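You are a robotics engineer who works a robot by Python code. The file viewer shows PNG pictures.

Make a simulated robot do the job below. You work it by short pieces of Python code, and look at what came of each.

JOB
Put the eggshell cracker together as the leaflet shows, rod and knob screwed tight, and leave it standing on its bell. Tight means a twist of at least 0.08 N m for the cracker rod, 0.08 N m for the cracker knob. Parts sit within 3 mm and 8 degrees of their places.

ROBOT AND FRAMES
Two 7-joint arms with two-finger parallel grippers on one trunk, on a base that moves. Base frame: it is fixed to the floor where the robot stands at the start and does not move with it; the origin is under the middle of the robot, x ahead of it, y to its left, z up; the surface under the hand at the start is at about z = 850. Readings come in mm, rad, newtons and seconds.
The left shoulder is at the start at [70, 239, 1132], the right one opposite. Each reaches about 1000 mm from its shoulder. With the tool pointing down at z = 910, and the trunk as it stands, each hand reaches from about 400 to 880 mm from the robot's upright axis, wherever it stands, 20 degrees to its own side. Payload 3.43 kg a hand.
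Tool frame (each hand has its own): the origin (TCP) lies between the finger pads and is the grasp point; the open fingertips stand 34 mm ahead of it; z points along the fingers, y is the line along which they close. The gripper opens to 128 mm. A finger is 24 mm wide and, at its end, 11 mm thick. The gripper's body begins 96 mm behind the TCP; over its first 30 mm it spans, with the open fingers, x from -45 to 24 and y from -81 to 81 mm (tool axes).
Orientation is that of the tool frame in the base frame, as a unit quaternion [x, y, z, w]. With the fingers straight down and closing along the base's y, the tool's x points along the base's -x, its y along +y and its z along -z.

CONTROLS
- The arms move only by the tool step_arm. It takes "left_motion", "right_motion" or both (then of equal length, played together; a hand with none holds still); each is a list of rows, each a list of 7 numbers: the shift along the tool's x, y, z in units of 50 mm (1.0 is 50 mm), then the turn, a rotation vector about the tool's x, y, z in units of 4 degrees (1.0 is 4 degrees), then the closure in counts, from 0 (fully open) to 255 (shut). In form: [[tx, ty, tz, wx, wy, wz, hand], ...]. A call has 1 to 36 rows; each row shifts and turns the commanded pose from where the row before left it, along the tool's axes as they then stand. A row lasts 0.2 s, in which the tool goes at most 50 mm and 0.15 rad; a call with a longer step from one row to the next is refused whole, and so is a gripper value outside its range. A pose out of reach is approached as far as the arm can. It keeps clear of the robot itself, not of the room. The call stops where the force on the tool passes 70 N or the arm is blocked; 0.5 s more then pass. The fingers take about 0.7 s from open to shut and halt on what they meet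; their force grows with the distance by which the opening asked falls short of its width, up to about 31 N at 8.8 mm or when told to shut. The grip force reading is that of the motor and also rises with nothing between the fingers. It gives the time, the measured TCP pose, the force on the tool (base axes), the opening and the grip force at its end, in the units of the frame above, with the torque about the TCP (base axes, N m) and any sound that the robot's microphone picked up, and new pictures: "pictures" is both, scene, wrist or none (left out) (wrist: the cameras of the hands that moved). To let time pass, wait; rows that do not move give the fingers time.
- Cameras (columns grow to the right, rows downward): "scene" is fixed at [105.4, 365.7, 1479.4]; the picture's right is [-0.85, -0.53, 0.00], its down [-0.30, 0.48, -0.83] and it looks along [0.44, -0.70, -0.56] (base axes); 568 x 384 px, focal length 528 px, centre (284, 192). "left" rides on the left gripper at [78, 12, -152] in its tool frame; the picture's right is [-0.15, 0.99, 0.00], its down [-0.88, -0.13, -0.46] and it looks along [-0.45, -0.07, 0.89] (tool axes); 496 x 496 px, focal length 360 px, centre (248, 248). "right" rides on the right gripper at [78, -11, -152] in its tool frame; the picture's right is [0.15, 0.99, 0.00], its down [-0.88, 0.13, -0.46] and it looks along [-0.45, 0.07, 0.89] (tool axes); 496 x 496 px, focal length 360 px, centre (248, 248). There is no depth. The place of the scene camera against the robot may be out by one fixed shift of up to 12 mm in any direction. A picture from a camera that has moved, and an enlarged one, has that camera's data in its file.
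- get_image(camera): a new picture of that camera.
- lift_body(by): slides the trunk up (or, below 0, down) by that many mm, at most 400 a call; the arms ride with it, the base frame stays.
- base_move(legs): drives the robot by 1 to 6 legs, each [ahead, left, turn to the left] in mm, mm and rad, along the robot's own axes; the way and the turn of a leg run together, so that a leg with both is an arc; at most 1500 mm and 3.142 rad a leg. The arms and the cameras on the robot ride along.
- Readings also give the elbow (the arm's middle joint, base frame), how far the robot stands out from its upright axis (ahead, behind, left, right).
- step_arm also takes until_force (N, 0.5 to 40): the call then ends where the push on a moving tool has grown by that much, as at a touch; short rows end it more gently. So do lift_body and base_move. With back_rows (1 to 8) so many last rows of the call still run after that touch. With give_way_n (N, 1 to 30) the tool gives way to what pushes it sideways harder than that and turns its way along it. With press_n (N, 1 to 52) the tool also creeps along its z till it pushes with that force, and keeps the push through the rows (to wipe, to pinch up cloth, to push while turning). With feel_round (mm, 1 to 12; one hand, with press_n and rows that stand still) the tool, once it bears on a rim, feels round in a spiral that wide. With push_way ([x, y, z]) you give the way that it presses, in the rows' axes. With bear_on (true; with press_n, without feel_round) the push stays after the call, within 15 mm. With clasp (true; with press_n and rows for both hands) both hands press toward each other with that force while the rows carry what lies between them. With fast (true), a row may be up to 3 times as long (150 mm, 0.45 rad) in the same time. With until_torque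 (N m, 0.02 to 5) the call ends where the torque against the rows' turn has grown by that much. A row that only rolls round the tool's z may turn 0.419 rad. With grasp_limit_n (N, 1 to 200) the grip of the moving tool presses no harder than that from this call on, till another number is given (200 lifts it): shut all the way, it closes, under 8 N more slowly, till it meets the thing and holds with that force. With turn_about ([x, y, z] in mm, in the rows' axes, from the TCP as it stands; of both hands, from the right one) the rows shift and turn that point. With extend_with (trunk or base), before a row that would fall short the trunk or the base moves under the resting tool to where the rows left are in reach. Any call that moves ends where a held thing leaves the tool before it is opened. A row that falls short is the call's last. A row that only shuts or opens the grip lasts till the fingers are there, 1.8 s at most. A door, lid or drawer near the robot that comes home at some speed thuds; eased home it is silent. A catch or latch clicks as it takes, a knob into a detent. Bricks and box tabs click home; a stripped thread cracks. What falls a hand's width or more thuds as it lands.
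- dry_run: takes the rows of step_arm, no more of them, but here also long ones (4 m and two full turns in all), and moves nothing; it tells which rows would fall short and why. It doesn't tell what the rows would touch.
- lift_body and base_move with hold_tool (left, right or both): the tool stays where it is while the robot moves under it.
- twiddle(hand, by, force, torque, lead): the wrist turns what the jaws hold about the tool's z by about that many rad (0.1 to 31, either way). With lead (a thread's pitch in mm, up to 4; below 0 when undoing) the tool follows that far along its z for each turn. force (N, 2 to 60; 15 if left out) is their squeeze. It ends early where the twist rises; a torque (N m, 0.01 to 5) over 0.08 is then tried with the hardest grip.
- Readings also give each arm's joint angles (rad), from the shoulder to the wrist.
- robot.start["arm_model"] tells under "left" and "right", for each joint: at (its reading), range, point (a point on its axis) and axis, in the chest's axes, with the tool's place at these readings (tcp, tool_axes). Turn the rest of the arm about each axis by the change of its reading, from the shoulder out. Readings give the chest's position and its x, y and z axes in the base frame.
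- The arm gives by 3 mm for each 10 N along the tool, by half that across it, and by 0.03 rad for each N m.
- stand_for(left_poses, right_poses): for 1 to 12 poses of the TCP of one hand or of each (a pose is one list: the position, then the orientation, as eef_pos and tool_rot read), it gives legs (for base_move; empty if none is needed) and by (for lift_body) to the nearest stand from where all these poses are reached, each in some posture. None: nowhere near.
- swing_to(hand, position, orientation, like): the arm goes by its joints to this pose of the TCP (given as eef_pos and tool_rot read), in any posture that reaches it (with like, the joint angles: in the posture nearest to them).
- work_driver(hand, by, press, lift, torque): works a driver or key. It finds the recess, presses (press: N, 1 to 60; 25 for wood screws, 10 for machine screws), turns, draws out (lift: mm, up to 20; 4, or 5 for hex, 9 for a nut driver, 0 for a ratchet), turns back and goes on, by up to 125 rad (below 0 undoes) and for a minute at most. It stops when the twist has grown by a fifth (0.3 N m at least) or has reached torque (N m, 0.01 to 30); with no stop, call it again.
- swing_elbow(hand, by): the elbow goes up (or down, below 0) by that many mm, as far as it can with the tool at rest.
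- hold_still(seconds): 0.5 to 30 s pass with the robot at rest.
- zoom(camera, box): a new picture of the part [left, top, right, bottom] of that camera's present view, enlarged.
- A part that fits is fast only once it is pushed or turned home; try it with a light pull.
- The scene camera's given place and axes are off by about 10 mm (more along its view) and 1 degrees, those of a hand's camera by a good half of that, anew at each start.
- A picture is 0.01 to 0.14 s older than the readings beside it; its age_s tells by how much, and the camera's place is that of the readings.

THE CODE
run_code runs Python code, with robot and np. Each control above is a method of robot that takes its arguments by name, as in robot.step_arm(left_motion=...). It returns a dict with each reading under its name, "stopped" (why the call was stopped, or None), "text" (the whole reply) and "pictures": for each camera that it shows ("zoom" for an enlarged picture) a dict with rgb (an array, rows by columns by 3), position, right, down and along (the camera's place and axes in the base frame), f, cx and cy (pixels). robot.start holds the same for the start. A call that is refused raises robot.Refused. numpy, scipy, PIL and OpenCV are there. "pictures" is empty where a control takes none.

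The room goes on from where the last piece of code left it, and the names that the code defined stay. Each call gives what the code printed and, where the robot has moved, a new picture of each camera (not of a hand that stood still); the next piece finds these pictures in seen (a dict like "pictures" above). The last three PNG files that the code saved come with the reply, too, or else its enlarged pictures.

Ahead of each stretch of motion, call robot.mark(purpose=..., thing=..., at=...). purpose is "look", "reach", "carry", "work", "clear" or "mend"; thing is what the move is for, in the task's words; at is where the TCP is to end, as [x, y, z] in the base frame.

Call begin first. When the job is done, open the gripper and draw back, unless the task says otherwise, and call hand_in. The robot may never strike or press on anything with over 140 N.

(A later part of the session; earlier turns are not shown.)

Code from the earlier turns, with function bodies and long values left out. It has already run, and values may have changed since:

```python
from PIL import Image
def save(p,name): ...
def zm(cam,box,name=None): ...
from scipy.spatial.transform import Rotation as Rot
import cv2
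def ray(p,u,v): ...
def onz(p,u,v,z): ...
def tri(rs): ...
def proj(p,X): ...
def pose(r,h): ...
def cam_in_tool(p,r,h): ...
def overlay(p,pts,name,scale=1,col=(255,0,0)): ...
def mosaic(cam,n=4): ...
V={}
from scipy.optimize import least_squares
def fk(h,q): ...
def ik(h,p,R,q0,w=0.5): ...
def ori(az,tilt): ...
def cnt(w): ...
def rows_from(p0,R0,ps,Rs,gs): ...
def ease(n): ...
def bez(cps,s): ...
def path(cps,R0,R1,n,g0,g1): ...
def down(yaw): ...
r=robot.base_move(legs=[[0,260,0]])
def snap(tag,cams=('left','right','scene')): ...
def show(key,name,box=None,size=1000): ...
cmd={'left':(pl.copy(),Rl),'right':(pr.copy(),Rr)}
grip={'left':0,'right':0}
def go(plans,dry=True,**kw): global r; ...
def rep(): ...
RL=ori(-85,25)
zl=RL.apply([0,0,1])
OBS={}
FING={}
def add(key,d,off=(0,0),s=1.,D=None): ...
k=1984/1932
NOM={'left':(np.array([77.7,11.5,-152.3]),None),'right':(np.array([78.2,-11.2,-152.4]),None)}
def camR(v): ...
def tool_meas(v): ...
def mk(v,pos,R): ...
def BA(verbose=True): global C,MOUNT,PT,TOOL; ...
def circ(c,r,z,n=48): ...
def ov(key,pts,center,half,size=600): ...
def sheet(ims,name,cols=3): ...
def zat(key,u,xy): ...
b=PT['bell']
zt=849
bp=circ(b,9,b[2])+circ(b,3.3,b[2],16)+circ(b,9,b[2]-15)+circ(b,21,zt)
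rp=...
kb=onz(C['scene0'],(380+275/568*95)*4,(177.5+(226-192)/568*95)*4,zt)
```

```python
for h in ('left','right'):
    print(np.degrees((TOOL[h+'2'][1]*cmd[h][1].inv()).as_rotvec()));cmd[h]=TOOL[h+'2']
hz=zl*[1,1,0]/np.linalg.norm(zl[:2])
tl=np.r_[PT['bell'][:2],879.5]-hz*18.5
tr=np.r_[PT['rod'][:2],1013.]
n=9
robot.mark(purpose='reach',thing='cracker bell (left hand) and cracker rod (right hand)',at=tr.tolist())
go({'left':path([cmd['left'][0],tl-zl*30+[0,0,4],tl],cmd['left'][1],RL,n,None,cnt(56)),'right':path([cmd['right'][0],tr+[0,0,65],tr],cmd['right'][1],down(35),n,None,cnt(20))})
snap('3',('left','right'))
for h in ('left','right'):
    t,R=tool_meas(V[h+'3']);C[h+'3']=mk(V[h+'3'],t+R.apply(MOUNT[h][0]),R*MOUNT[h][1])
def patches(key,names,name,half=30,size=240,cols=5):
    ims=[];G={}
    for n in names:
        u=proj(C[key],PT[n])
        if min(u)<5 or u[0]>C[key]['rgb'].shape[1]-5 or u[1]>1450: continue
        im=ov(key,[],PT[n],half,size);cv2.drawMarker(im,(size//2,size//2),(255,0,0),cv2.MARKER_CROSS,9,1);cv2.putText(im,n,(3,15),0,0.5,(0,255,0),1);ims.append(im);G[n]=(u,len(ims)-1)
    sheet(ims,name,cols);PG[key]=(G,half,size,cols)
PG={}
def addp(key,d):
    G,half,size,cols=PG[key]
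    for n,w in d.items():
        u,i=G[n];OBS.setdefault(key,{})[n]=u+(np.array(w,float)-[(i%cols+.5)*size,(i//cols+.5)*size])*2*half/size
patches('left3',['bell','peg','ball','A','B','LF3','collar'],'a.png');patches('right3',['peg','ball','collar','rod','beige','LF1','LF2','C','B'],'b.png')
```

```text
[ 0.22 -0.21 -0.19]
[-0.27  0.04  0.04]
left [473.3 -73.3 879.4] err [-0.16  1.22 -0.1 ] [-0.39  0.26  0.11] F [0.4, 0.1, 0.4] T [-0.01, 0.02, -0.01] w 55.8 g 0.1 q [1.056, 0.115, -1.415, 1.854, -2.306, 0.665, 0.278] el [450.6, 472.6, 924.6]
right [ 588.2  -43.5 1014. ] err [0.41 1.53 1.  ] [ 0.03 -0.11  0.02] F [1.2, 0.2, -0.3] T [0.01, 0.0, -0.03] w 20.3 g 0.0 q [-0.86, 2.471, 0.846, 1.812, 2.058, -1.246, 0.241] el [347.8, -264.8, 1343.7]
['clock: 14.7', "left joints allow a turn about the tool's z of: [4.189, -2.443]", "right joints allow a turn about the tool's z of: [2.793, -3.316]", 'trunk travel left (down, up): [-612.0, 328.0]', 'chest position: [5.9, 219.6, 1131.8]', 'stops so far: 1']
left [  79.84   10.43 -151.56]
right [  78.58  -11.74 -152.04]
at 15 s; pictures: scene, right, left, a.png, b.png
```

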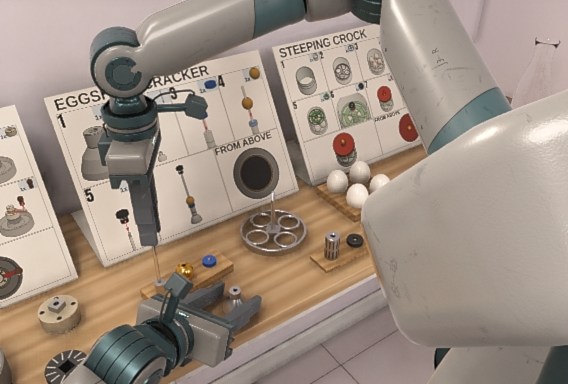

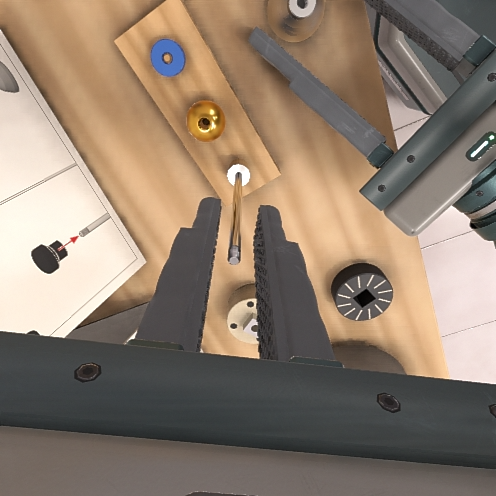

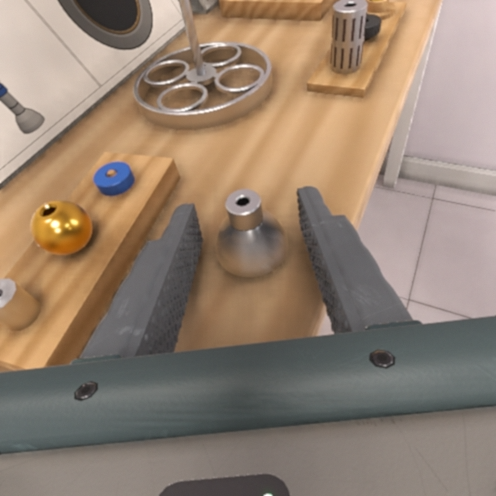

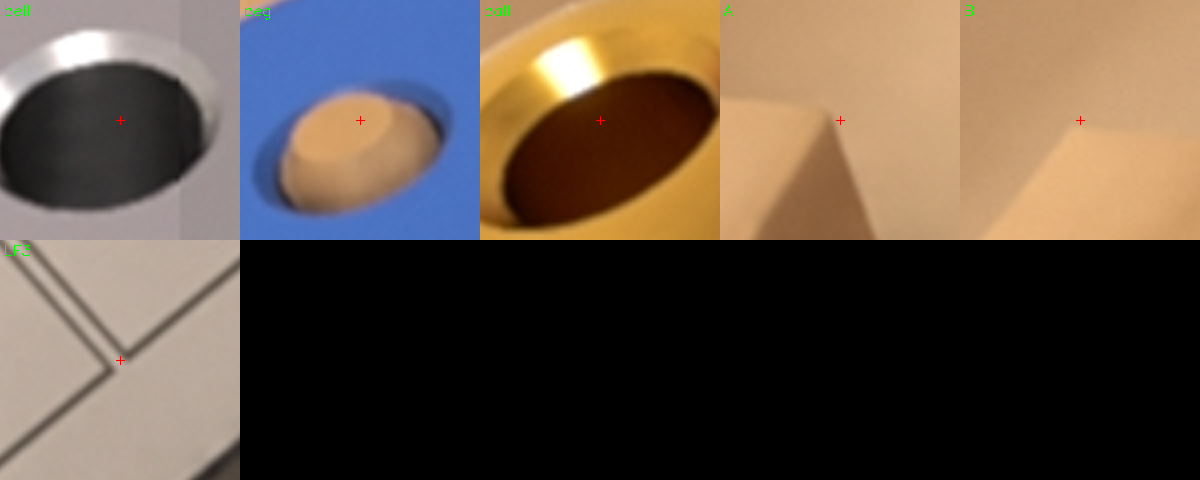

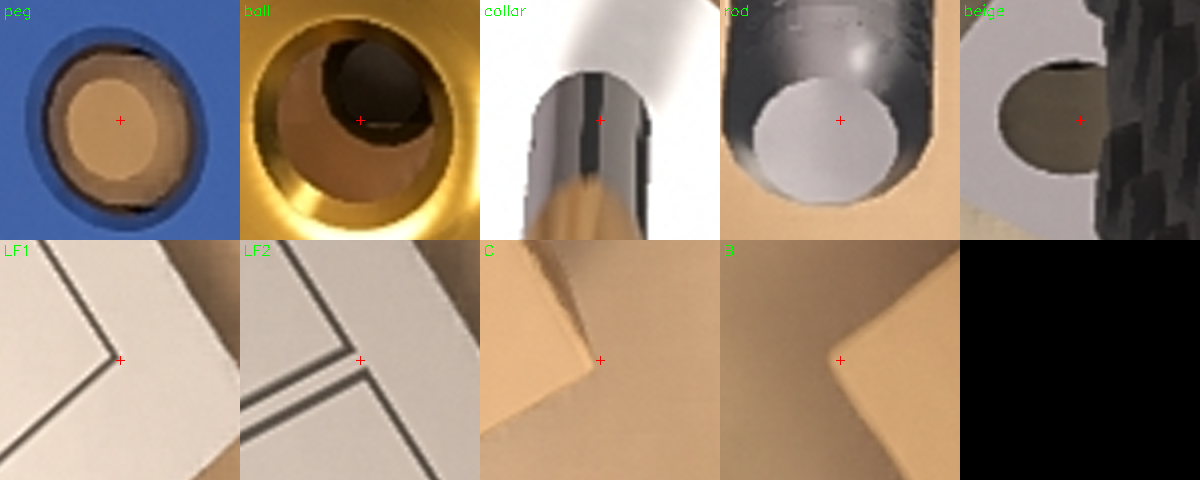

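```python
addp('left3',dict(bell=(102,121),peg=(342,127),ball=(598,125),A=(829,108),B=(1073,126),LF3=(119,363)))
addp('right3',dict(peg=(113,130),ball=(353,125),collar=(590,130),rod=(826,140),beige=(1068,117),LF1=(116,356),LF2=(360,361),C=(597,368),B=(828,357)))
BA()
def intool(key,X): t,R=TOOL[key];return R.inv().apply(np.array(X)-t)
print(intool('right3',PT['rod']),intool('right3',PT['collar']),intool('left3',np.r_[PT['bell'][:2],857]))
```

```text
mount [-1.09  0.64 -4.29 -4.2  -2.96  2.65  0.47  3.58 -3.22  3.92  8.99  2.45 -1.57 13.68 -1.19  4.87 14.22  1.74 -0.2   0.94 -0.45]
sd [0.5  0.35 0.7  1.78 1.47 1.43 0.54 0.47 0.65 1.95 2.1  1.41 2.38 2.22 2.52 3.11 2.72 2.08 0.11 0.18 0.65]
rms 1.445500240468019
('right0', 'A', array([6.69, 0.16]))
('right0', 'B', array([-1.11, -2.64]))
('right1', 'A', array([-4.75,  1.32]))
('right1', 'C', array([0.85, 2.57]))
('right1', 'LF2', array([ 0.64, -2.59]))
('left2', 'cyl', array([ 2.86, -1.43]))
('scene1', 'A', array([-1.13, -5.31]))
('scene1', 'B', array([-4.65, -2.49]))
('scene1', 'C', array([1.9 , 2.39]))
('scene1', 'LF1', array([0.97, 3.63]))
('scene1', 'LF2', array([-7.04, -1.44]))
('left0', (-1, 1), array([-0.08, -5.85]))
('left2', (-1, 1), array([2.6 , 6.36]))
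left0 [ 442.25   -9.68 1194.15] [-0.16  0.3  -0.13 -0.25  0.36  0.01]
right0 [ 470.23 -468.24 1122.7 ] [0.2  0.18 0.   0.88 0.17 0.4 ]
right1 [ 467.34 -250.33 1122.85] [ 0.35 -0.34 -0.34 -0.55  0.45 -1.11]
left1 [ 443.87  209.33 1194.15] [ 0.33  0.14 -0.03  0.4  -1.11  0.03]
right2 [ 581.46  -42.19 1096.11] [ 0.09 -0.61  0.47 -0.68  0.28  0.31]
left2 [466.35 -22.94 914.89] [-0.16  0.19  0.02 -0.77  0.56 -0.08]
left3 [473.62 -73.99 880.41] [-0.29  0.11  0.14  0.05 -0.67 -0.08]
right3 [ 587.94  -43.82 1013.79] [-0.35 -0.08 -0.1   0.52 -1.07  0.71]
A [ 528.96 -160.95  867.38]
B [ 581.81 -174.11  868.73]
C [567.09 -16.05 869.04]
D [620.77 -30.25 868.06]
LF1 [721.67 -55.86 862.18]
LF2 [ 681.5  -147.56  862.04]
LF3 [ 621.52 -286.08  861.81]
LF4 [ 561.63 -423.56  862.  ]
ball [575.86 -90.46 895.72]
beige [689.32  71.61 889.05]
bell [475.34 -93.05 889.37]
collar [588.04 -45.09 888.35]
cyl [ 398.38 -275.09  905.1 ]
disc [ 376.09 -325.44  873.26]
peg [ 562.85 -138.59  878.56]
post [ 522.78 -279.48  948.88]
rod [ 588.01  -45.05 1027.73]
[  0.6   -1.05 -13.94] [  1.14  -1.02 125.44] [-13.31  -0.12  27.15]
at 15 s; pictures: none, as the robot has not moved
```

```python
for h in ('left','right'): cmd[h]=TOOL[h+'3']
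tr=np.r_[PT['rod'][:2],cmd['right'][0][2]]
def hold(h,n,g=None): return [cmd[h][0]]*n,[cmd[h][1]]*n,[grip[h] if g is None else g]*n
go({'left':hold('left',4,255),'right':([tr]*4,[down(35)]*4,[cnt(16),cnt(12),255,255])},dry=False)
def look(tag,cams=('left','right')):
    snap(tag,cams)
    for h in cams:
        if h=='scene': C[h+tag]=dict(C['scene1'],rgb=V[h+tag]['rgb']);continue
        t,R=tool_meas(V[h+tag]);TOOL[h+tag]=(t,R);C[h+tag]=mk(V[h+tag],t+R.apply(MOUNT[h][0]),R*MOUNT[h][1])
look('4')
sheet([ov('left4',circ(PT['bell'],9,PT['bell'][2]),PT['bell']-[0,0,15],250,700),ov('right4',circ(PT['collar'],9,PT['collar'][2]),PT['rod']-[0,0,50],250,700)],'a.png',2)
```

```text
left [472.  -73.9 880.8] err [-1.62  0.09  0.39] [-0.08  0.    0.11] F [-1.9, -0.4, 2.8] T [-0.06, 0.0, -0.03] w 35.5 g 29.3 q [1.058, 0.115, -1.415, 1.852, -2.3, 0.663, 0.276] el [448.3, 474.7, 926.6]
right [ 588.9  -46.4 1013.6] err [ 0.89 -1.35 -0.19] [0.   0.   0.02] F [-0.2, -0.2, 0.9] T [0.02, 0.04, 0.01] w 5.1 g 30.9 q [-0.862, 2.47, 0.846, 1.805, 2.061, -1.25, 0.234] el [345.9, -267.5, 1342.4]
['clock: 15.8', "left joints allow a turn about the tool's z of: [4.189, -2.443]", "right joints allow a turn about the tool's z of: [2.793, -3.316]", 'trunk travel left (down, up): [-612.0, 328.0]', 'chest position: [5.4, 219.8, 1131.9]', 'stops so far: 1']
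left [  78.75   10.21 -152.78]
right [  79.3  -10.  -152.3]
at 16 s; pictures: scene, right, left, a.png
```

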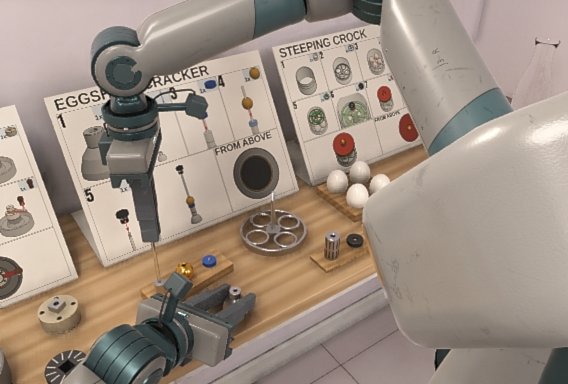

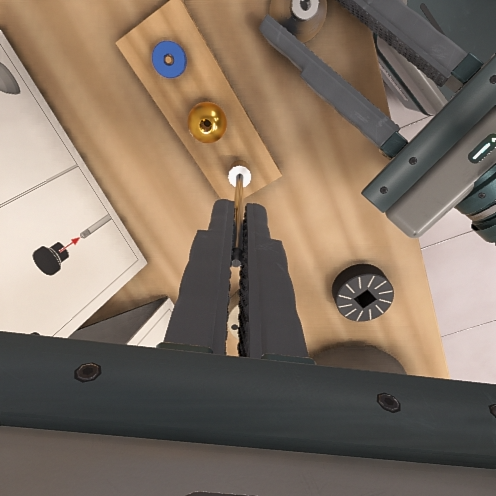

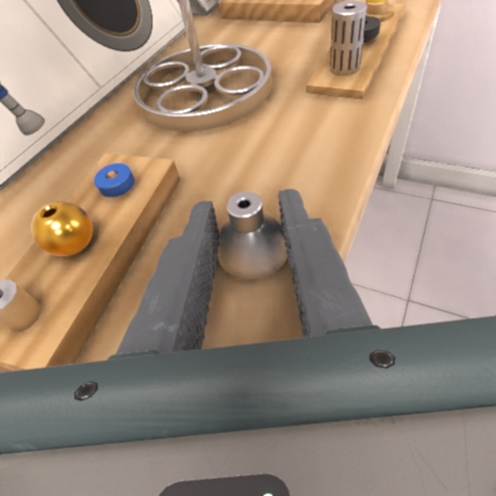

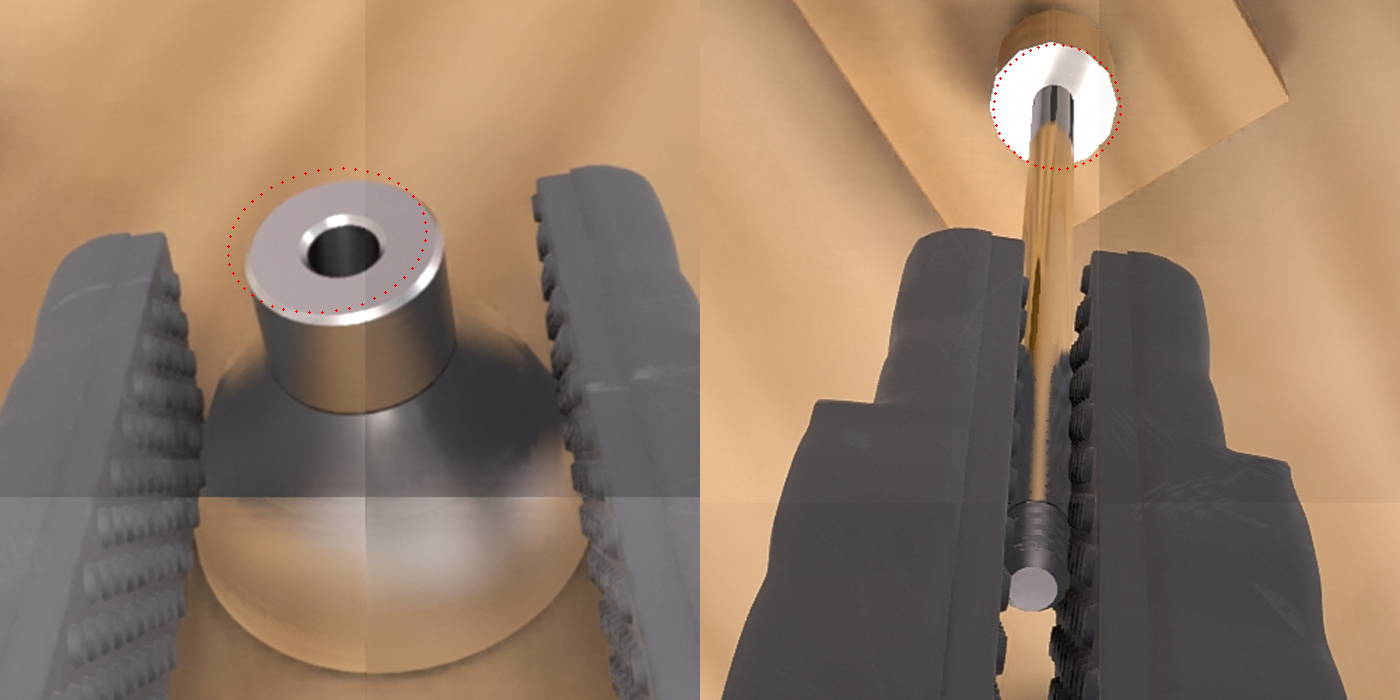

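```python
def track(src,dst,names,half=22,srch=16):
    for n in names:
        if n not in OBS[src]: continue
        u=OBS[src][n];w=proj(C[dst],PT[n])
        g=lambda k,c,hh: cv2.getRectSubPix(cv2.cvtColor(V[k]['rgb'],cv2.COLOR_RGB2GRAY).astype(np.float32),(2*hh+1,2*hh+1),(float(c[0]-.5),float(c[1]-.5)))
        m=cv2.matchTemplate(g(dst,w,half+srch),g(src,u,half),cv2.TM_CCOEFF_NORMED)
        m2=cv2.resize(m,None,fx=8,fy=8,interpolation=cv2.INTER_CUBIC);_,mx,_,loc=cv2.minMaxLoc(m2)
        d=(np.array(loc)+.5)/8-.5-srch
        print(n,round(mx,2),d,end='; ')
        if mx>0.85: OBS.setdefault(dst,{})[n]=w+d
    print()
def pnp(key,names=None,prior=None):
    v=V[key];h=v['cam'];t0,R0=prior or tool_meas(v);names=names or [n for n in OBS[key] if n in PT]
    def cam(x):
        t=t0+x[:3];R=Rot.from_rotvec(x[3:]/1000)*R0;return t,R,mk(v,t+R.apply(MOUNT[h][0]),R*MOUNT[h][1])
    s=least_squares(lambda x:np.concatenate([(proj(cam(x)[2],PT[n])-OBS[key][n])/1.2 for n in names]+[x/np.array([.55]*3+[1.6]*3)]),np.zeros(6))
    t,R,C[key]=cam(s.x);TOOL[key]=(t,R);print(key,t,s.x,'res',np.abs(s.fun[:-6]).max())
track('left3','left4',['peg','ball','A','B','LF3']);pnp('left4')
track('right3','right4',['peg','ball','LF1','LF2','C','B']);pnp('right4')
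def fromov(key,center,half,size,w,cam=None): return proj(cam or C[key],center)+(np.array(w,float)-size/2)*2*half/size
OBS['left4b']={};V['left4b']=V['left4'];C['left4b']=C['left4'];track('left3','left4b',['bell'],half=40)
b4=onz(C['left4'],*OBS.pop('left4b')['bell'],PT['bell'][2]);print('bell now',b4);del V['left4b']
def fillet(pts,rad):
    pts=[np.array(p,float) for p in pts];out=[pts[0]]
    for a,b,c in zip(pts[:-2],pts[1:-1],pts[2:]):
        r1=min(rad,np.linalg.norm(b-a)*0.5);r2=min(rad,np.linalg.norm(c-b)*0.5)
        p=b+(a-b)/np.linalg.norm(a-b)*r1;q=b+(c-b)/np.linalg.norm(c-b)*r2
        out+=[bez([p,b,q],s) for s in np.linspace(0,1,20)]
    return np.array(out+[pts[-1]])
def poly(pts,R0,R1,n,g,rad=30,turn=(0,1)):
    P=fillet(pts,rad);L=np.r_[0,np.cumsum(np.linalg.norm(np.diff(P,axis=0),axis=1)+1e-9)];L/=L[-1];s=ease(n)
    rv=(R0.inv()*R1).as_rotvec()
    return [np.array([np.interp(x,L,P[:,i]) for i in range(3)]) for x in s],[R0*Rot.from_rotvec(rv*np.clip((x-turn[0])/(turn[1]-turn[0]),0,1)) for x in s],[g]*n
p0=cmd['right'][0]
tg=np.r_[b4[:2],p0[2]+21+19]
robot.mark(purpose='carry',thing='cracker rod',at=tg.tolist())
go({'right':poly([p0,p0+[0,0,48],tg+[0,0,8],tg],down(35),down(35),14,255)})
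look('5',('left','right','scene'))
track('left4','left5',['peg','ball','A','B','LF3']);pnp('left5')
pts=circ(b4,9,b4[2])+circ(b4,9,b4[2]+19)+circ(b4,9,b4[2]+39)
sheet([ov('left5',pts,b4+[0,0,15],180,700),ov('right5',pts,b4+[0,0,15],110,700),ov('scene5',pts,b4+[0,0,15],90,700)],'a.png',2)
patches('right5',['peg','ball','A','beige','LF1','LF2','C','B','D','LF3'],'b.png')
```

```text
peg 1.0 [4.31 2.44]; ball 1.0 [7.69 1.81]; A 1.0 [5.31 0.69]; B 1.0 [4.44 2.31]; LF3 1.01 [3.69 1.81]; 
left4 [473.09 -73.64 881.72] [ 0.63  0.1   0.45 -0.08 -0.6  -0.15] res 0.8021501988496501
peg 0.99 [-2.44 -3.19]; ball 0.99 [-2.19 -2.94]; LF1 1.0 [-1.94 -2.69]; LF2 1.01 [-2.31 -2.69]; C 0.98 [-1.44 -2.19]; B 1.0 [-3.69 -5.31]; 
right4 [ 588.25  -45.4  1013.53] [ 0.09  0.54 -0.14  0.98 -0.65  0.31] res 1.0305246581825145
bell 1.0 [7.31 3.56]; 
bell now [474.38 -92.33 889.37]
left [472.1 -73.9 880.8] err [-1.52  0.09  0.39] [-0.04  0.01 -0.19] F [-0.6, -0.4, 3.1] T [-0.04, -0.01, -0.05] w 35.5 g 30.0 q [1.058, 0.117, -1.415, 1.852, -2.297, 0.66, 0.274] el [453.5, 474.7, 927.4]
right [ 476.3  -92.2 1052.8] err [ 1.92  0.13 -0.99] [0.07 0.14 0.02] F [0.8, 0.1, -0.4] T [-0.02, -0.04, 0.01] w 5.1 g 30.9 q [-0.635, 2.236, 0.822, 2.117, 2.053, -1.363, 0.33] el [250.9, -341.4, 1346.6]
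['clock: 19.1', "right joints allow a turn about the tool's z of: [2.967, -3.491]", 'trunk travel left (down, up): [-612.0, 328.0]', 'chest position: [4.9, 219.6, 1131.0]', 'stops so far: 1']
left [  78.61   10.65 -152.87]
right [  79.12  -10.12 -153.82]
peg 1.0 [5.69 1.56]; ball 1.0 [8.69 0.44]; A 0.99 [6.94 0.56]; B 0.99 [6.44 1.56]; LF3 1.02 [6.44 1.31]; 
left5 [473.35 -73.6  881.67] [ 0.78  0.11  0.39 -0.59 -0.69  1.21] res 0.942083292802541
at 19 s; pictures: scene, right, a.png, b.png
```

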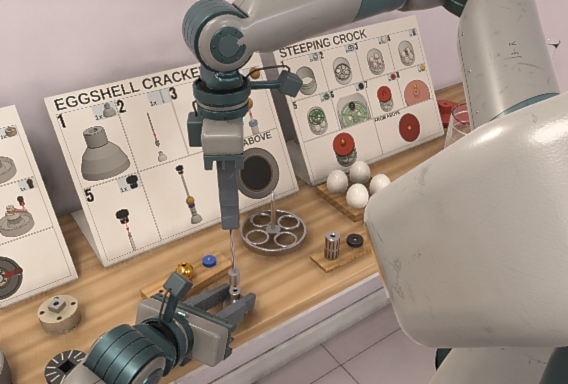

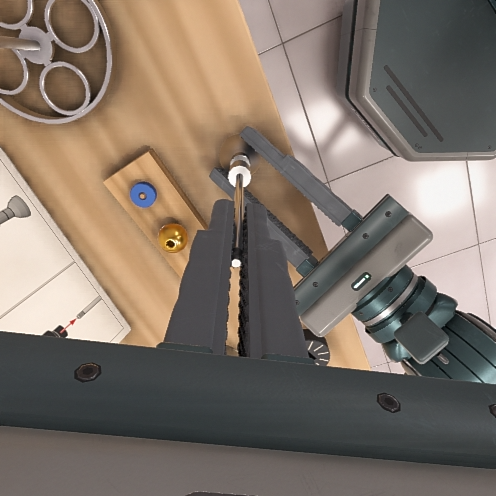

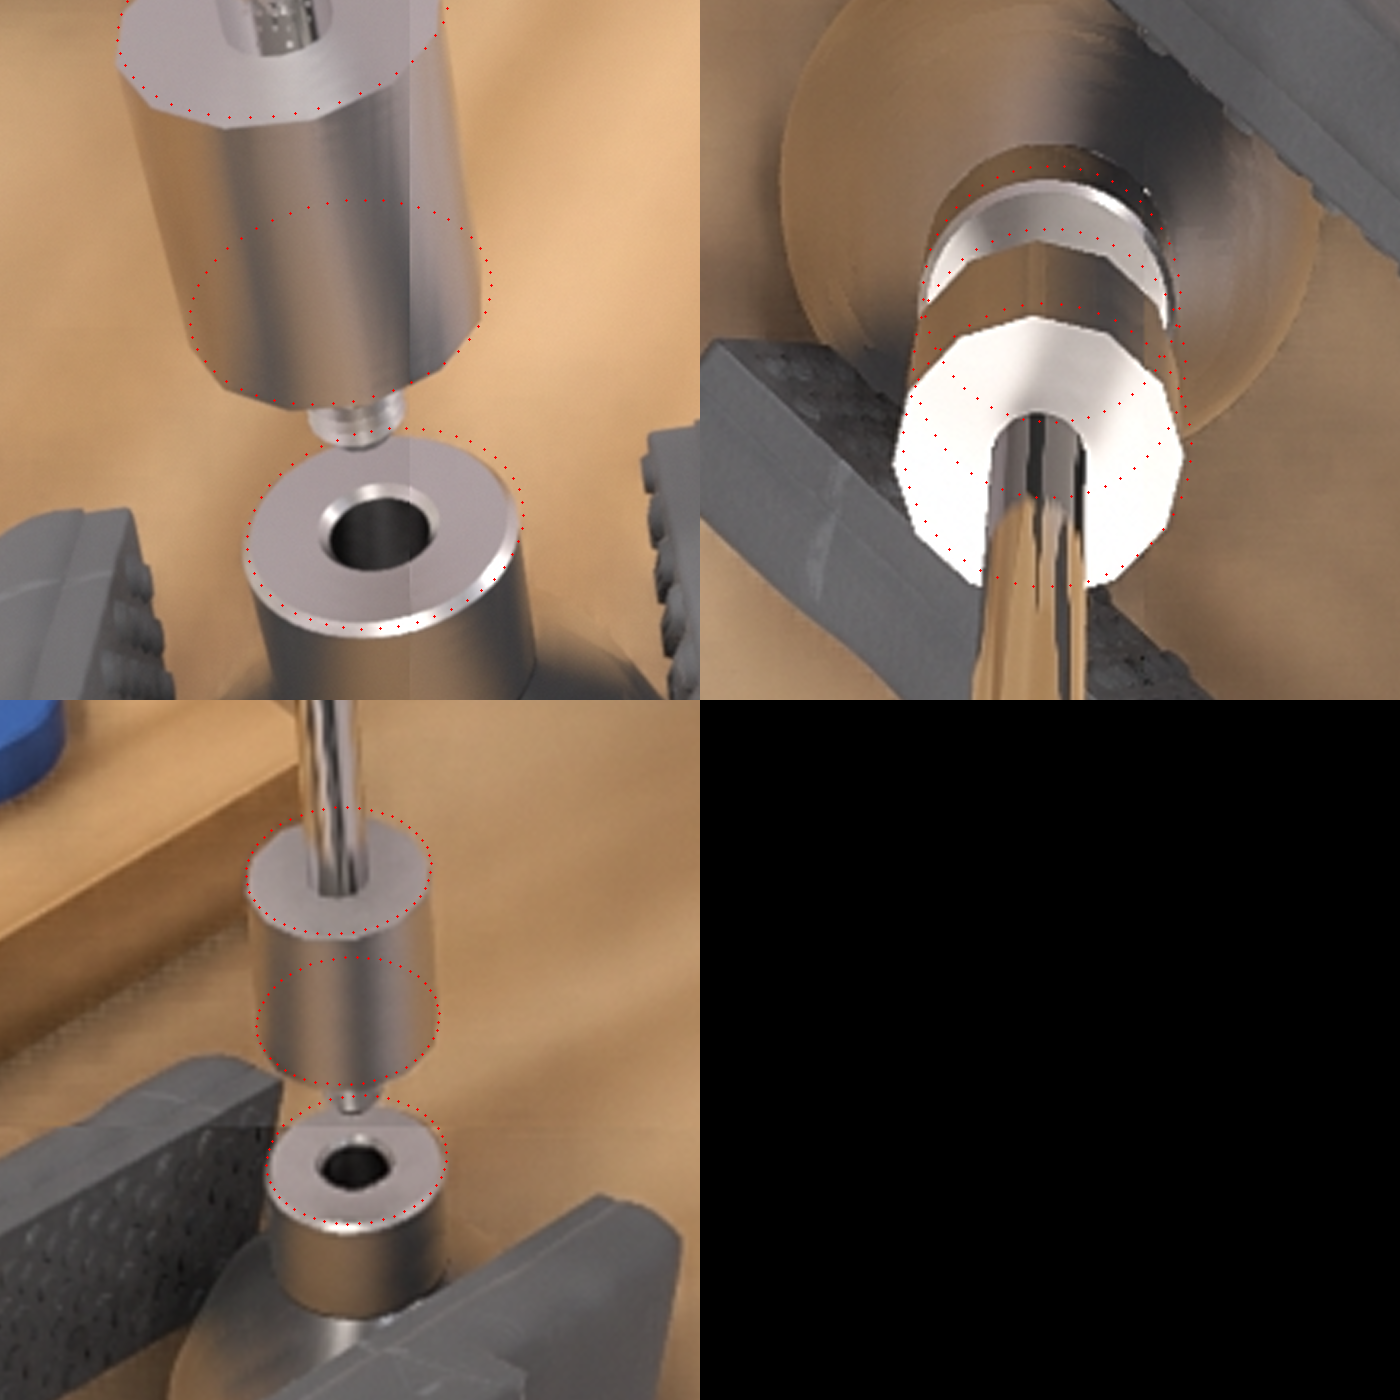

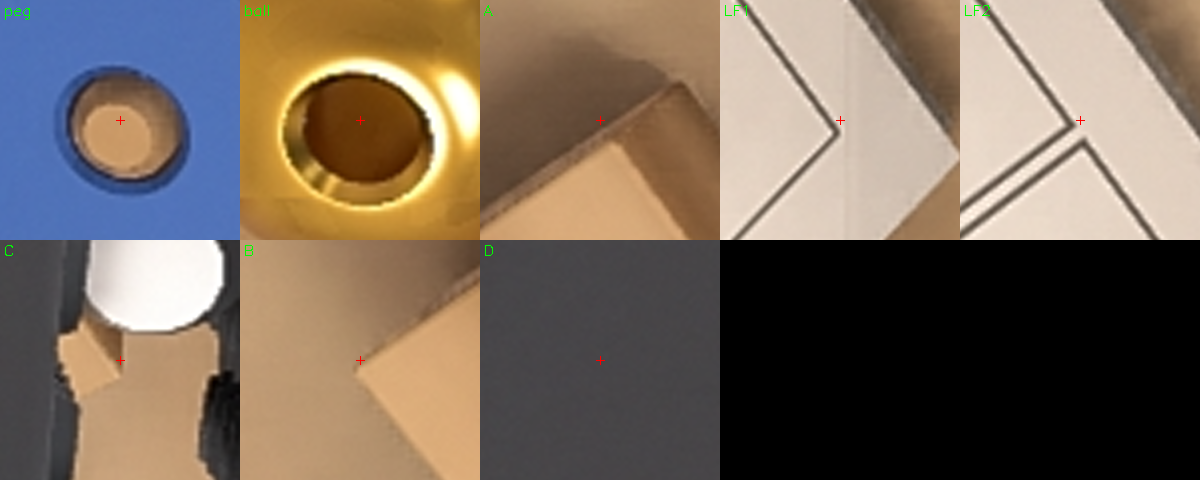

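```python
addp('right5',dict(peg=(117,137),ball=(358,134),A=(613,139),LF1=(838,132),LF2=(1079,134),C=(121,372),B=(356,372)));pnp('right5')
robot.mark(purpose='carry',thing='cracker rod',at=(cmd['right'][0]-[0,0,14]).tolist())
p0=cmd['right'][0]
zs=np.cumsum([3,4,2,1.5,1.2,1.2,1.2,1.2,1.2,1.2,1.2])
go({'right':([p0-[0,0,z] for z in zs],[down(35)]*len(zs),[255]*len(zs))},dry=False,until_force=3.5)
def quick(cam,X,half,size=600):
    p=robot.get_image(camera=cam)['pictures'][cam]
    if cam=='scene': c=dict(C['scene1'],f=p['f'],cx=p['cx'],cy=p['cy'])
    else:
        t,R=pose(r,cam);c=mk(p,t+R.apply(MOUNT[cam][0]),R*MOUNT[cam][1])
    u=np.round(proj(c,X));H,W=p['rgb'].shape[:2];u=np.clip(u,half,[W-half,H-half])
    im=zm(cam,[u[0]-half,u[1]-half,u[0]+half,u[1]+half])['rgb']
    if cam=='scene': im=im[:,92:476]
    return cv2.resize(im,(size,size),interpolation=cv2.INTER_CUBIC)
def bellview(): return [cv2.resize(zm('left',[185,130,305,250])['rgb'],(600,600)),quick('scene',b4+[0,0,10],24)]
sheet(bellview(),'a.png',2)
```

```text
right5 [ 475.25  -92.64 1053.25] [-0.42 -0.5  -0.24 -0.66  0.98  0.51] res 2.4008806232444613
left [472.3 -73.9 881. ] err [-1.32  0.09  0.59] [-0.09  0.14  0.02] F [-0.6, 0.4, 1.2] T [0.01, 0.01, -0.01] w 35.5 g 29.5 q [1.058, 0.117, -1.415, 1.85, -2.293, 0.66, 0.272] el [453.5, 474.7, 927.4]
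right [ 476.3  -93.6 1040. ] err [ 1.92 -1.27  5.11] [0.07 0.14 0.02] F [0.3, 0.6, 1.2] T [0.01, 0.03, -0.03] w 5.1 g 30.5 q [-0.654, 2.236, 0.806, 2.131, 2.028, -1.333, 0.34] el [254.9, -342.8, 1340.6]
['clock: 21.6', "right joints allow a turn about the tool's z of: [2.967, -3.491]", 'trunk travel left (down, up): [-612.0, 328.0]', 'chest position: [4.9, 219.6, 1130.9]', 'stops so far: 1', "stopped in row 10 (right hand): the force on the tool changed by as much as was asked; the commanded pose now lies on the row's line, as far along as the tool got"]
at 22 s; pictures: scene, right, a.png
```

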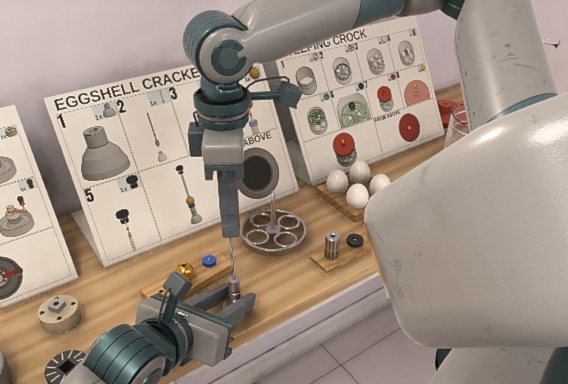

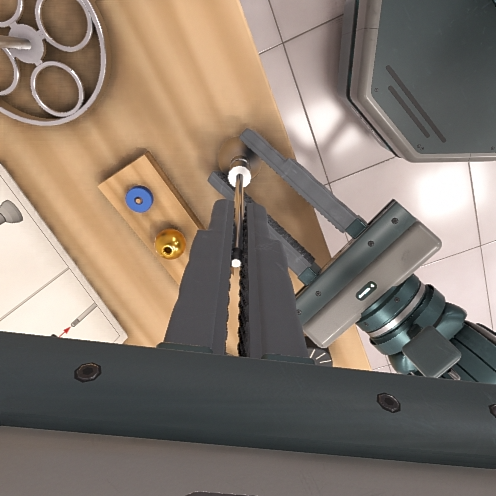

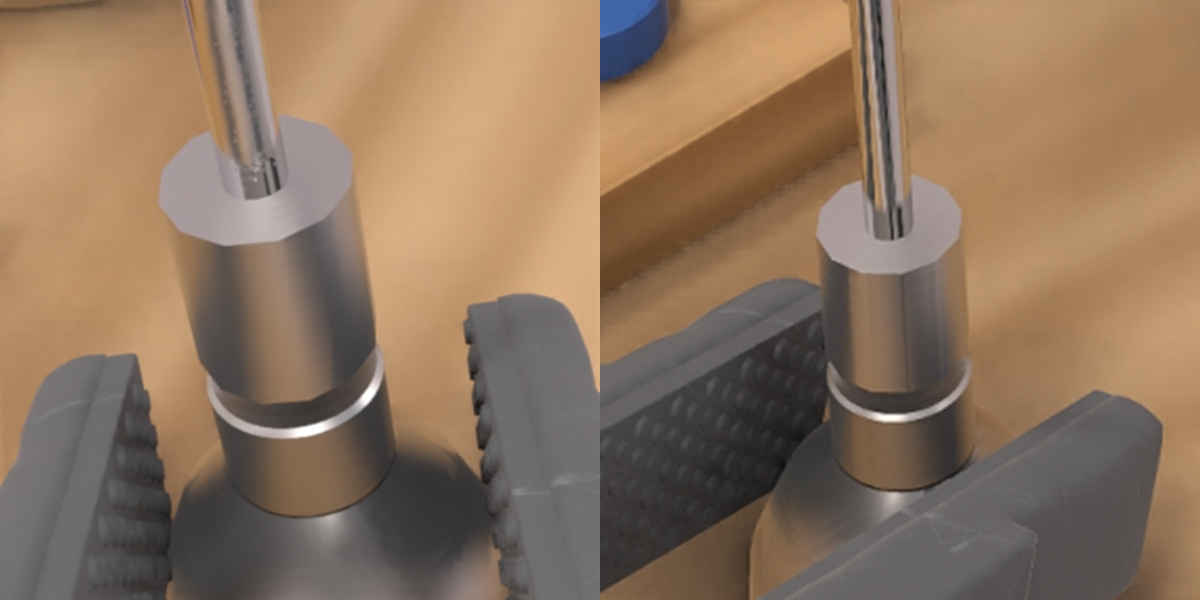

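```python
cmd['right']=(np.r_[cmd['right'][0][:2],1040.],cmd['right'][1])
before=bellview()
robot.mark(purpose='work',thing='cracker rod',at=(cmd['right'][0]-[0,0,4]).tolist())
ys=35-140*ease(12)
go({'right':([cmd['right'][0]]*12,[down(y) for y in ys],[255]*12)},press_n=4)
sheet(before+bellview(),'a.png',2)
```

```text
left [472.4 -74.  881.2] err [-1.22 -0.01  0.79] [-0.09  0.05 -0.12] F [-0.8, -0.7, 2.2] T [-0.07, 0.02, -0.01] w 35.4 g 29.2 q [1.058, 0.115, -1.415, 1.848, -2.293, 0.658, 0.271] el [453.5, 474.7, 927.4]
right [ 476.   -93.1 1039.5] err [ 1.62 -0.77 -0.5 ] [ 0.09  0.07 -0.53] F [0.5, -0.4, 4.7] T [-0.09, 0.02, 0.02] w 5.1 g 30.9 q [-0.393, 2.536, 0.325, 2.135, 2.283, -0.96, 2.529] el [233.5, -254.2, 1450.6]
['clock: 24.6', "right joints allow a turn about the tool's z of: [0.524, -5.934]", 'trunk travel left (down, up): [-612.0, 328.0]', 'chest position: [4.8, 220.0, 1131.0]', 'stops so far: 1']
at 25 s; pictures: scene, right, a.png
```

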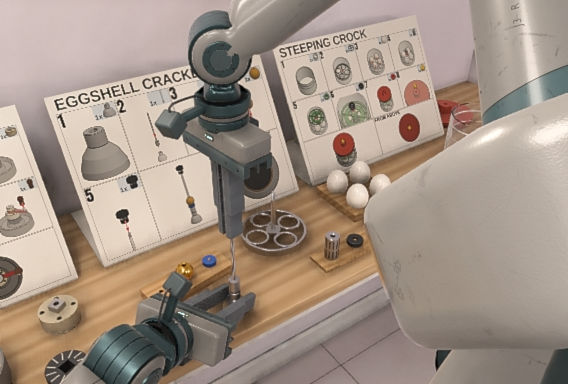

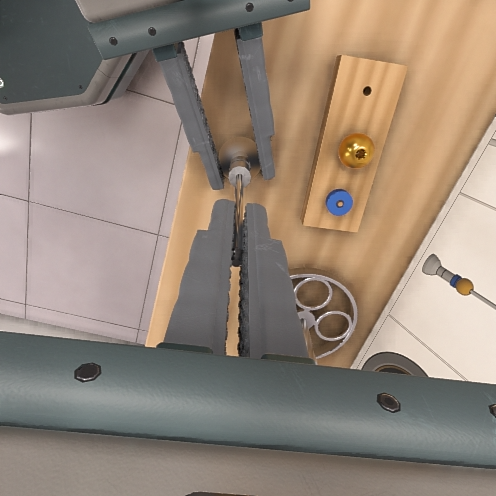

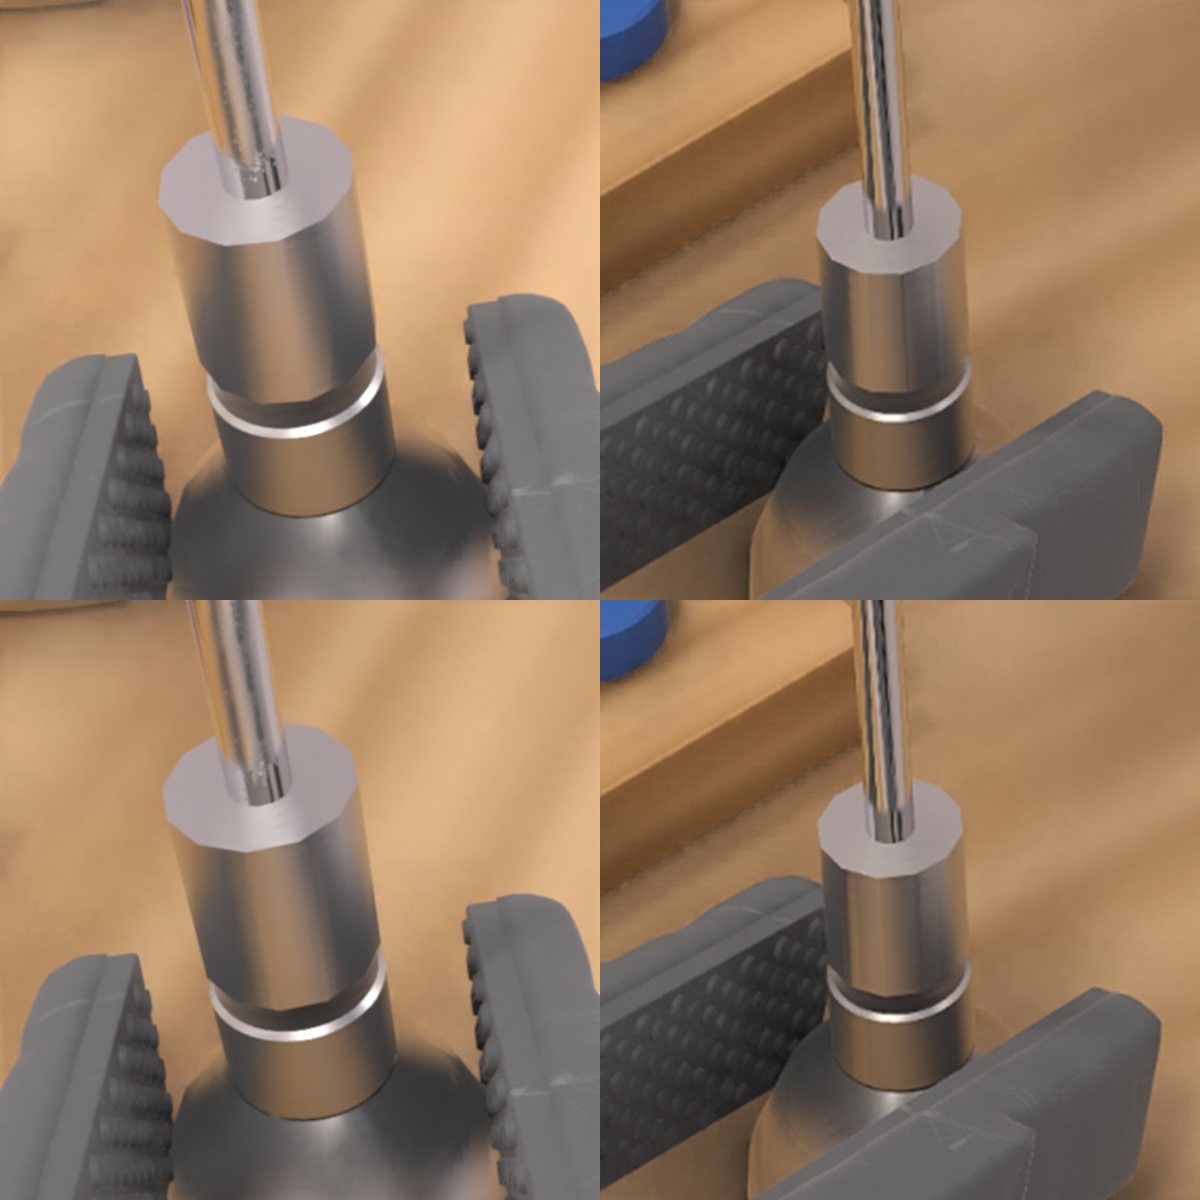

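```python
look('6',('right',));patches('right6',['peg','ball','A','LF2','LF3','C','B','D'],'b.png')
r=robot.twiddle(hand='right',by=31,force=15,torque=0.14,lead=1.0)
rep()
sheet(bellview(),'a.png',2)
```

```text
right [  77.6   -14.48 -151.88]
left [473.9 -73.2 883.8] err [0.28 0.79 3.39] [-0.26 -0.05  0.04] F [-0.4, -0.4, 4.9] T [-0.1, -0.06, 0.01] w 34.2 g 25.8 q [1.058, 0.117, -1.412, 1.852, -2.299, 0.66, 0.274] el [452.3, 475.6, 925.8]
right [ 476.2  -91.4 1036.7] err [ 1.82  0.93 -3.3 ] [  0.82   0.63 138.97] F [1.0, 0.2, -0.1] T [0.0, 0.02, 0.02] w 12.4 g 0.1 q [-0.586, 2.299, 0.682, 2.124, 2.075, -1.253, 0.312] el [253.7, -325.2, 1367.4]
['clock: 86.6', 'trunk travel left (down, up): [-612.0, 328.0]', 'chest position: [4.8, 219.9, 1131.1]', 'stops so far: 1', 'fingers rolled: 22.497', 'strokes: 10', 'stopped: it turns too hard, or the strokes slip, at about 0.07 N m']
at 87 s; pictures: scene, right, b.png, a.png
```

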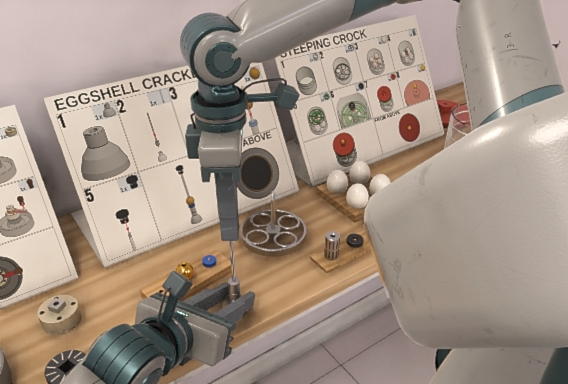

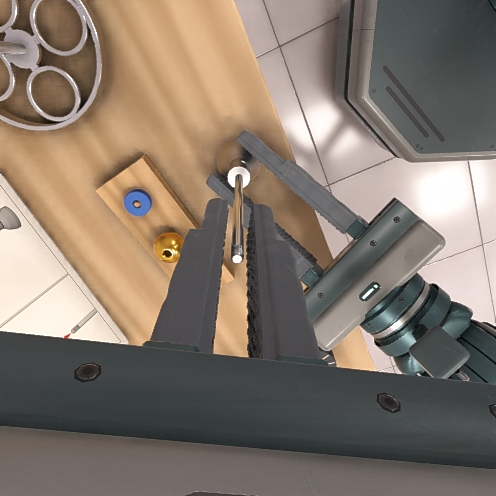

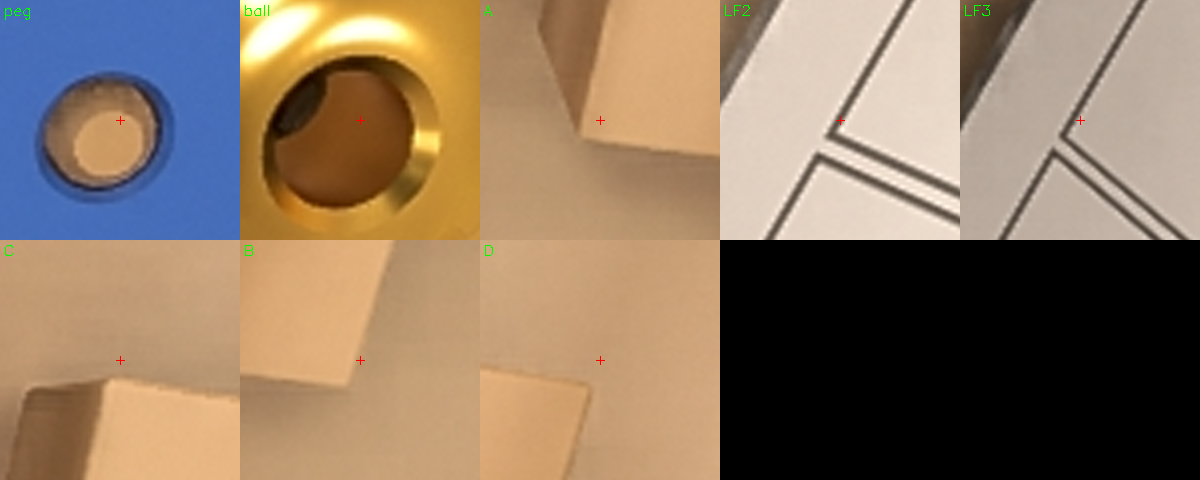

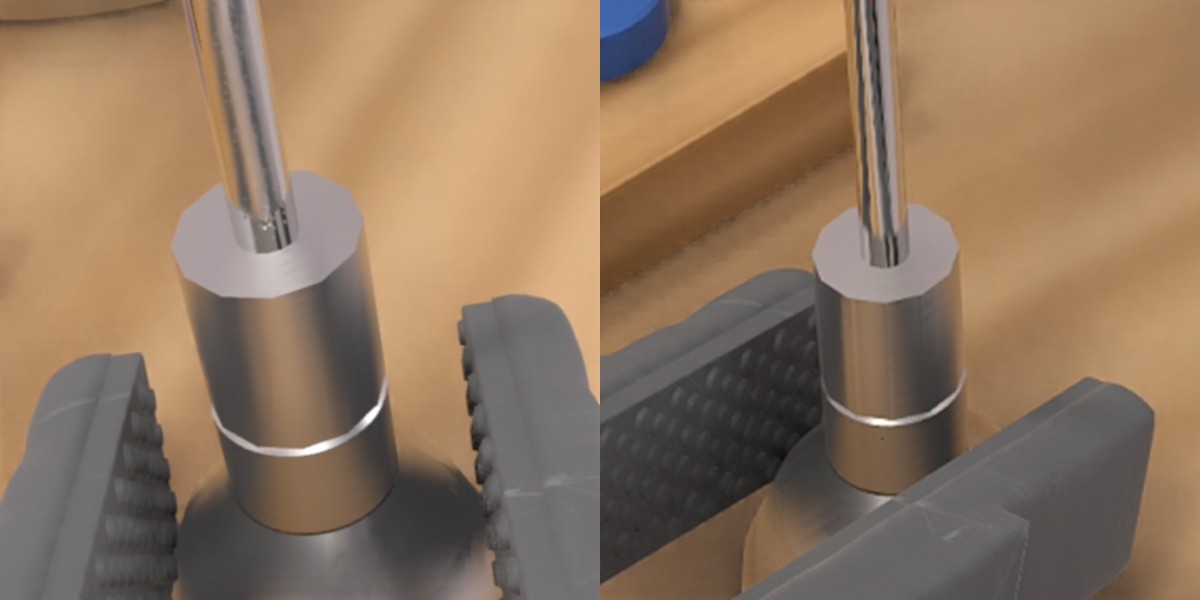

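```python
addp('right6',dict(peg=(109,143),ball=(351,141),A=(582,136),LF2=(824,145),LF3=(1057,143),C=(106,378),B=(349,387),D=(593,384)))
look('7',('left','right','scene'))
track('left5','left7',['peg','ball','A','B','LF3']);track('right5','right7',['peg','ball','A','B','LF1','LF2'])
for k_,n_ in (('right0','A'),('right1','A'),('scene1','A'),('scene1','B'),('scene1','LF2')): OBS[k_].pop(n_,None)
BA()
top=b4+[0,0,159.3]
pts=circ(b4,9,b4[2])+circ(b4,9,b4[2]+20)+circ(b4,2,top[2],12)+circ(b4,21,851)
sheet([ov('left7',pts,b4,220,500),ov('right7',pts,b4+[0,0,15],110,500),ov('scene7',pts,b4,90,500),ov('right7',pts,top,40,500),ov('scene7',pts,b4+[0,0,80],90,500)],'a.png',3)
```

```text
left [  77.65   10.96 -150.44]
right [  76.94  -10.16 -150.93]
peg 0.99 [-0.56  0.44]; ball 1.0 [ 1.56 -1.31]; A 1.0 [ 1.19 -0.56]; B 0.99 [0.44 1.31]; LF3 1.01 [1.81 1.31]; 
peg 0.94 [-0.44  2.94]; ball 0.93 [0.44 1.31]; A 0.99 [4.31 3.19]; B 0.99 [-0.69  1.31]; LF1 0.69 [-14.44 -16.31]; LF2 0.92 [0.06 2.81]; 
mount [-1.12  0.56 -4.29 -3.14 -2.68  2.82  0.18  3.38 -3.03  5.76 10.21  2.35  2.46 12.73  1.87 -0.16 17.73 -0.68 -0.18  1.01  0.02]
sd [0.43 0.31 0.55 1.51 1.31 1.38 0.44 0.34 0.53 1.46 1.43 1.21 2.27 2.4  2.81 3.71 2.46 2.   0.1  0.17 0.54]
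rms 0.9459603249799111
('left2', 'cyl', array([ 2.57, -1.17]))
('scene1', 'C', array([1.6, 2.7]))
('scene1', 'LF3', array([ 0.85, -2.86]))
('left0', (-1, 1), array([-0.4 , -5.92]))
('left2', (-1, 1), array([2.7 , 6.28]))
left0 [ 442.36   -9.75 1194.14] [-0.05  0.23 -0.15 -0.61  0.39 -0.02]
right0 [ 470.24 -468.35 1122.66] [ 0.21  0.07 -0.04  0.51  0.09 -0.82]
right1 [ 467.39 -250.43 1123.03] [ 0.39 -0.44 -0.16 -0.49  0.21 -1.49]
left1 [ 443.91  209.2  1194.17] [ 0.37  0.01 -0.01 -0.21 -1.07  0.14]
right2 [ 581.51  -42.12 1096.22] [ 0.14 -0.55  0.58 -0.64  0.27  0.2 ]
left2 [466.11 -23.03 914.71] [-0.4   0.1  -0.16 -0.1   0.49 -0.49]
left3 [473.29 -74.   880.35] [-0.62  0.1   0.08  0.35 -0.26 -0.44]
right3 [ 587.82  -43.79 1013.93] [-0.47 -0.06  0.04  0.49 -0.99  0.82]
left4 [472.84 -73.71 881.61] [ 0.38  0.02  0.35  0.17 -0.04 -0.62]
right4 [ 588.14  -45.37 1013.68] [-0.01  0.57  0.01  0.84 -0.43  0.46]
left5 [473.11 -73.68 881.56] [ 0.53  0.03  0.28 -0.34 -0.13  0.72]
right5 [ 475.3   -92.43 1053.33] [-0.37 -0.3  -0.16 -0.46  0.43 -0.12]
right6 [ 474.64  -92.83 1038.75] [ 0.19  0.23 -0.55  0.36 -0.16  1.93]
left7 [473.83 -73.86 883.33] [-0.29  0.13 -0.03 -0.84  0.04 -0.2 ]
right7 [ 476.31  -90.82 1035.87] [-0.05 -0.21 -0.07 -0.21  0.23 -0.3 ]
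A [ 528.11 -160.14  868.36]
B [ 581.46 -174.28  868.73]
C [566.64 -16.02 868.71]
D [620.53 -30.3  867.63]
LF1 [720.95 -55.93 862.04]
LF2 [ 680.8  -147.43  862.42]
LF3 [ 620.62 -285.77  862.13]
LF4 [ 561.21 -423.62  860.81]
ball [575.43 -90.57 895.8 ]
beige [688.76  71.48 888.78]
bell [474.99 -93.11 889.46]
collar [587.67 -45.17 888.12]
cyl [ 398.03 -275.12  905.09]
disc [ 375.65 -325.44  873.27]
peg [ 562.55 -138.66  878.62]
post [ 522.55 -279.55  948.42]
rod [ 587.88  -45.09 1027.6 ]
Traceback (most recent call last):
  File "code26", line 9, in <module>
    sheet([ov('left7',pts,b4,220,500),ov('right7',pts,b4+[0,0,15],110,500),ov('scene7',pts,b4,90,500),ov('right7',pts,top,40,500),ov('scene7',pts,b4+[0,0,80],90,500)],'a.png',3)
                                                                           ~~^^^^^^^^^^^^^^^^^^^^^^^^
  File "code18", line 4, in ov
    c=C[key];u=proj(c,center);s=size/(2*half)
      ~^^^^^
KeyError: 'scene7'
at 87 s; pictures: 396_zoom.png, 397_zoom.png, 398_zoom.png
```

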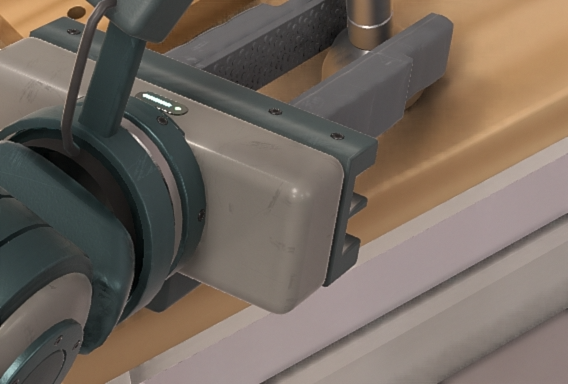

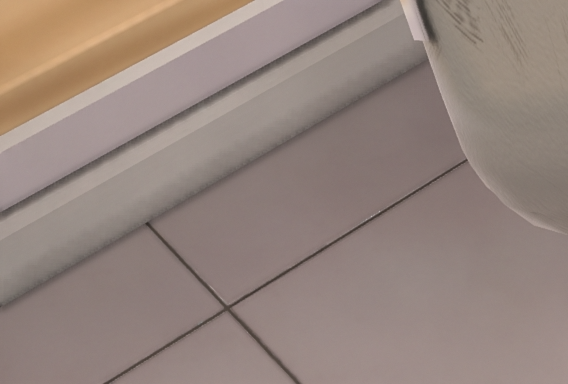

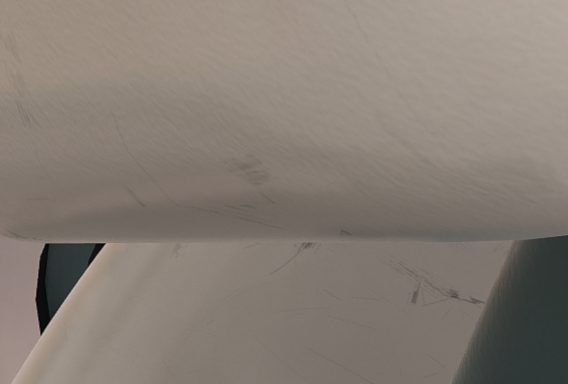

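```python
C['scene7']=dict(C['scene1'],rgb=V['scene7']['rgb']);C['scene0']=dict(C['scene1'],rgb=V['scene0']['rgb'])
sheet([ov('left7',pts,b4,220,500),ov('right7',pts,b4+[0,0,15],110,500),ov('scene7',pts,b4,90,500),ov('right7',pts,top,40,500),ov('scene7',pts,b4+[0,0,80],90,500)],'a.png',3)
```

```text
at 87 s; pictures: a.png
```

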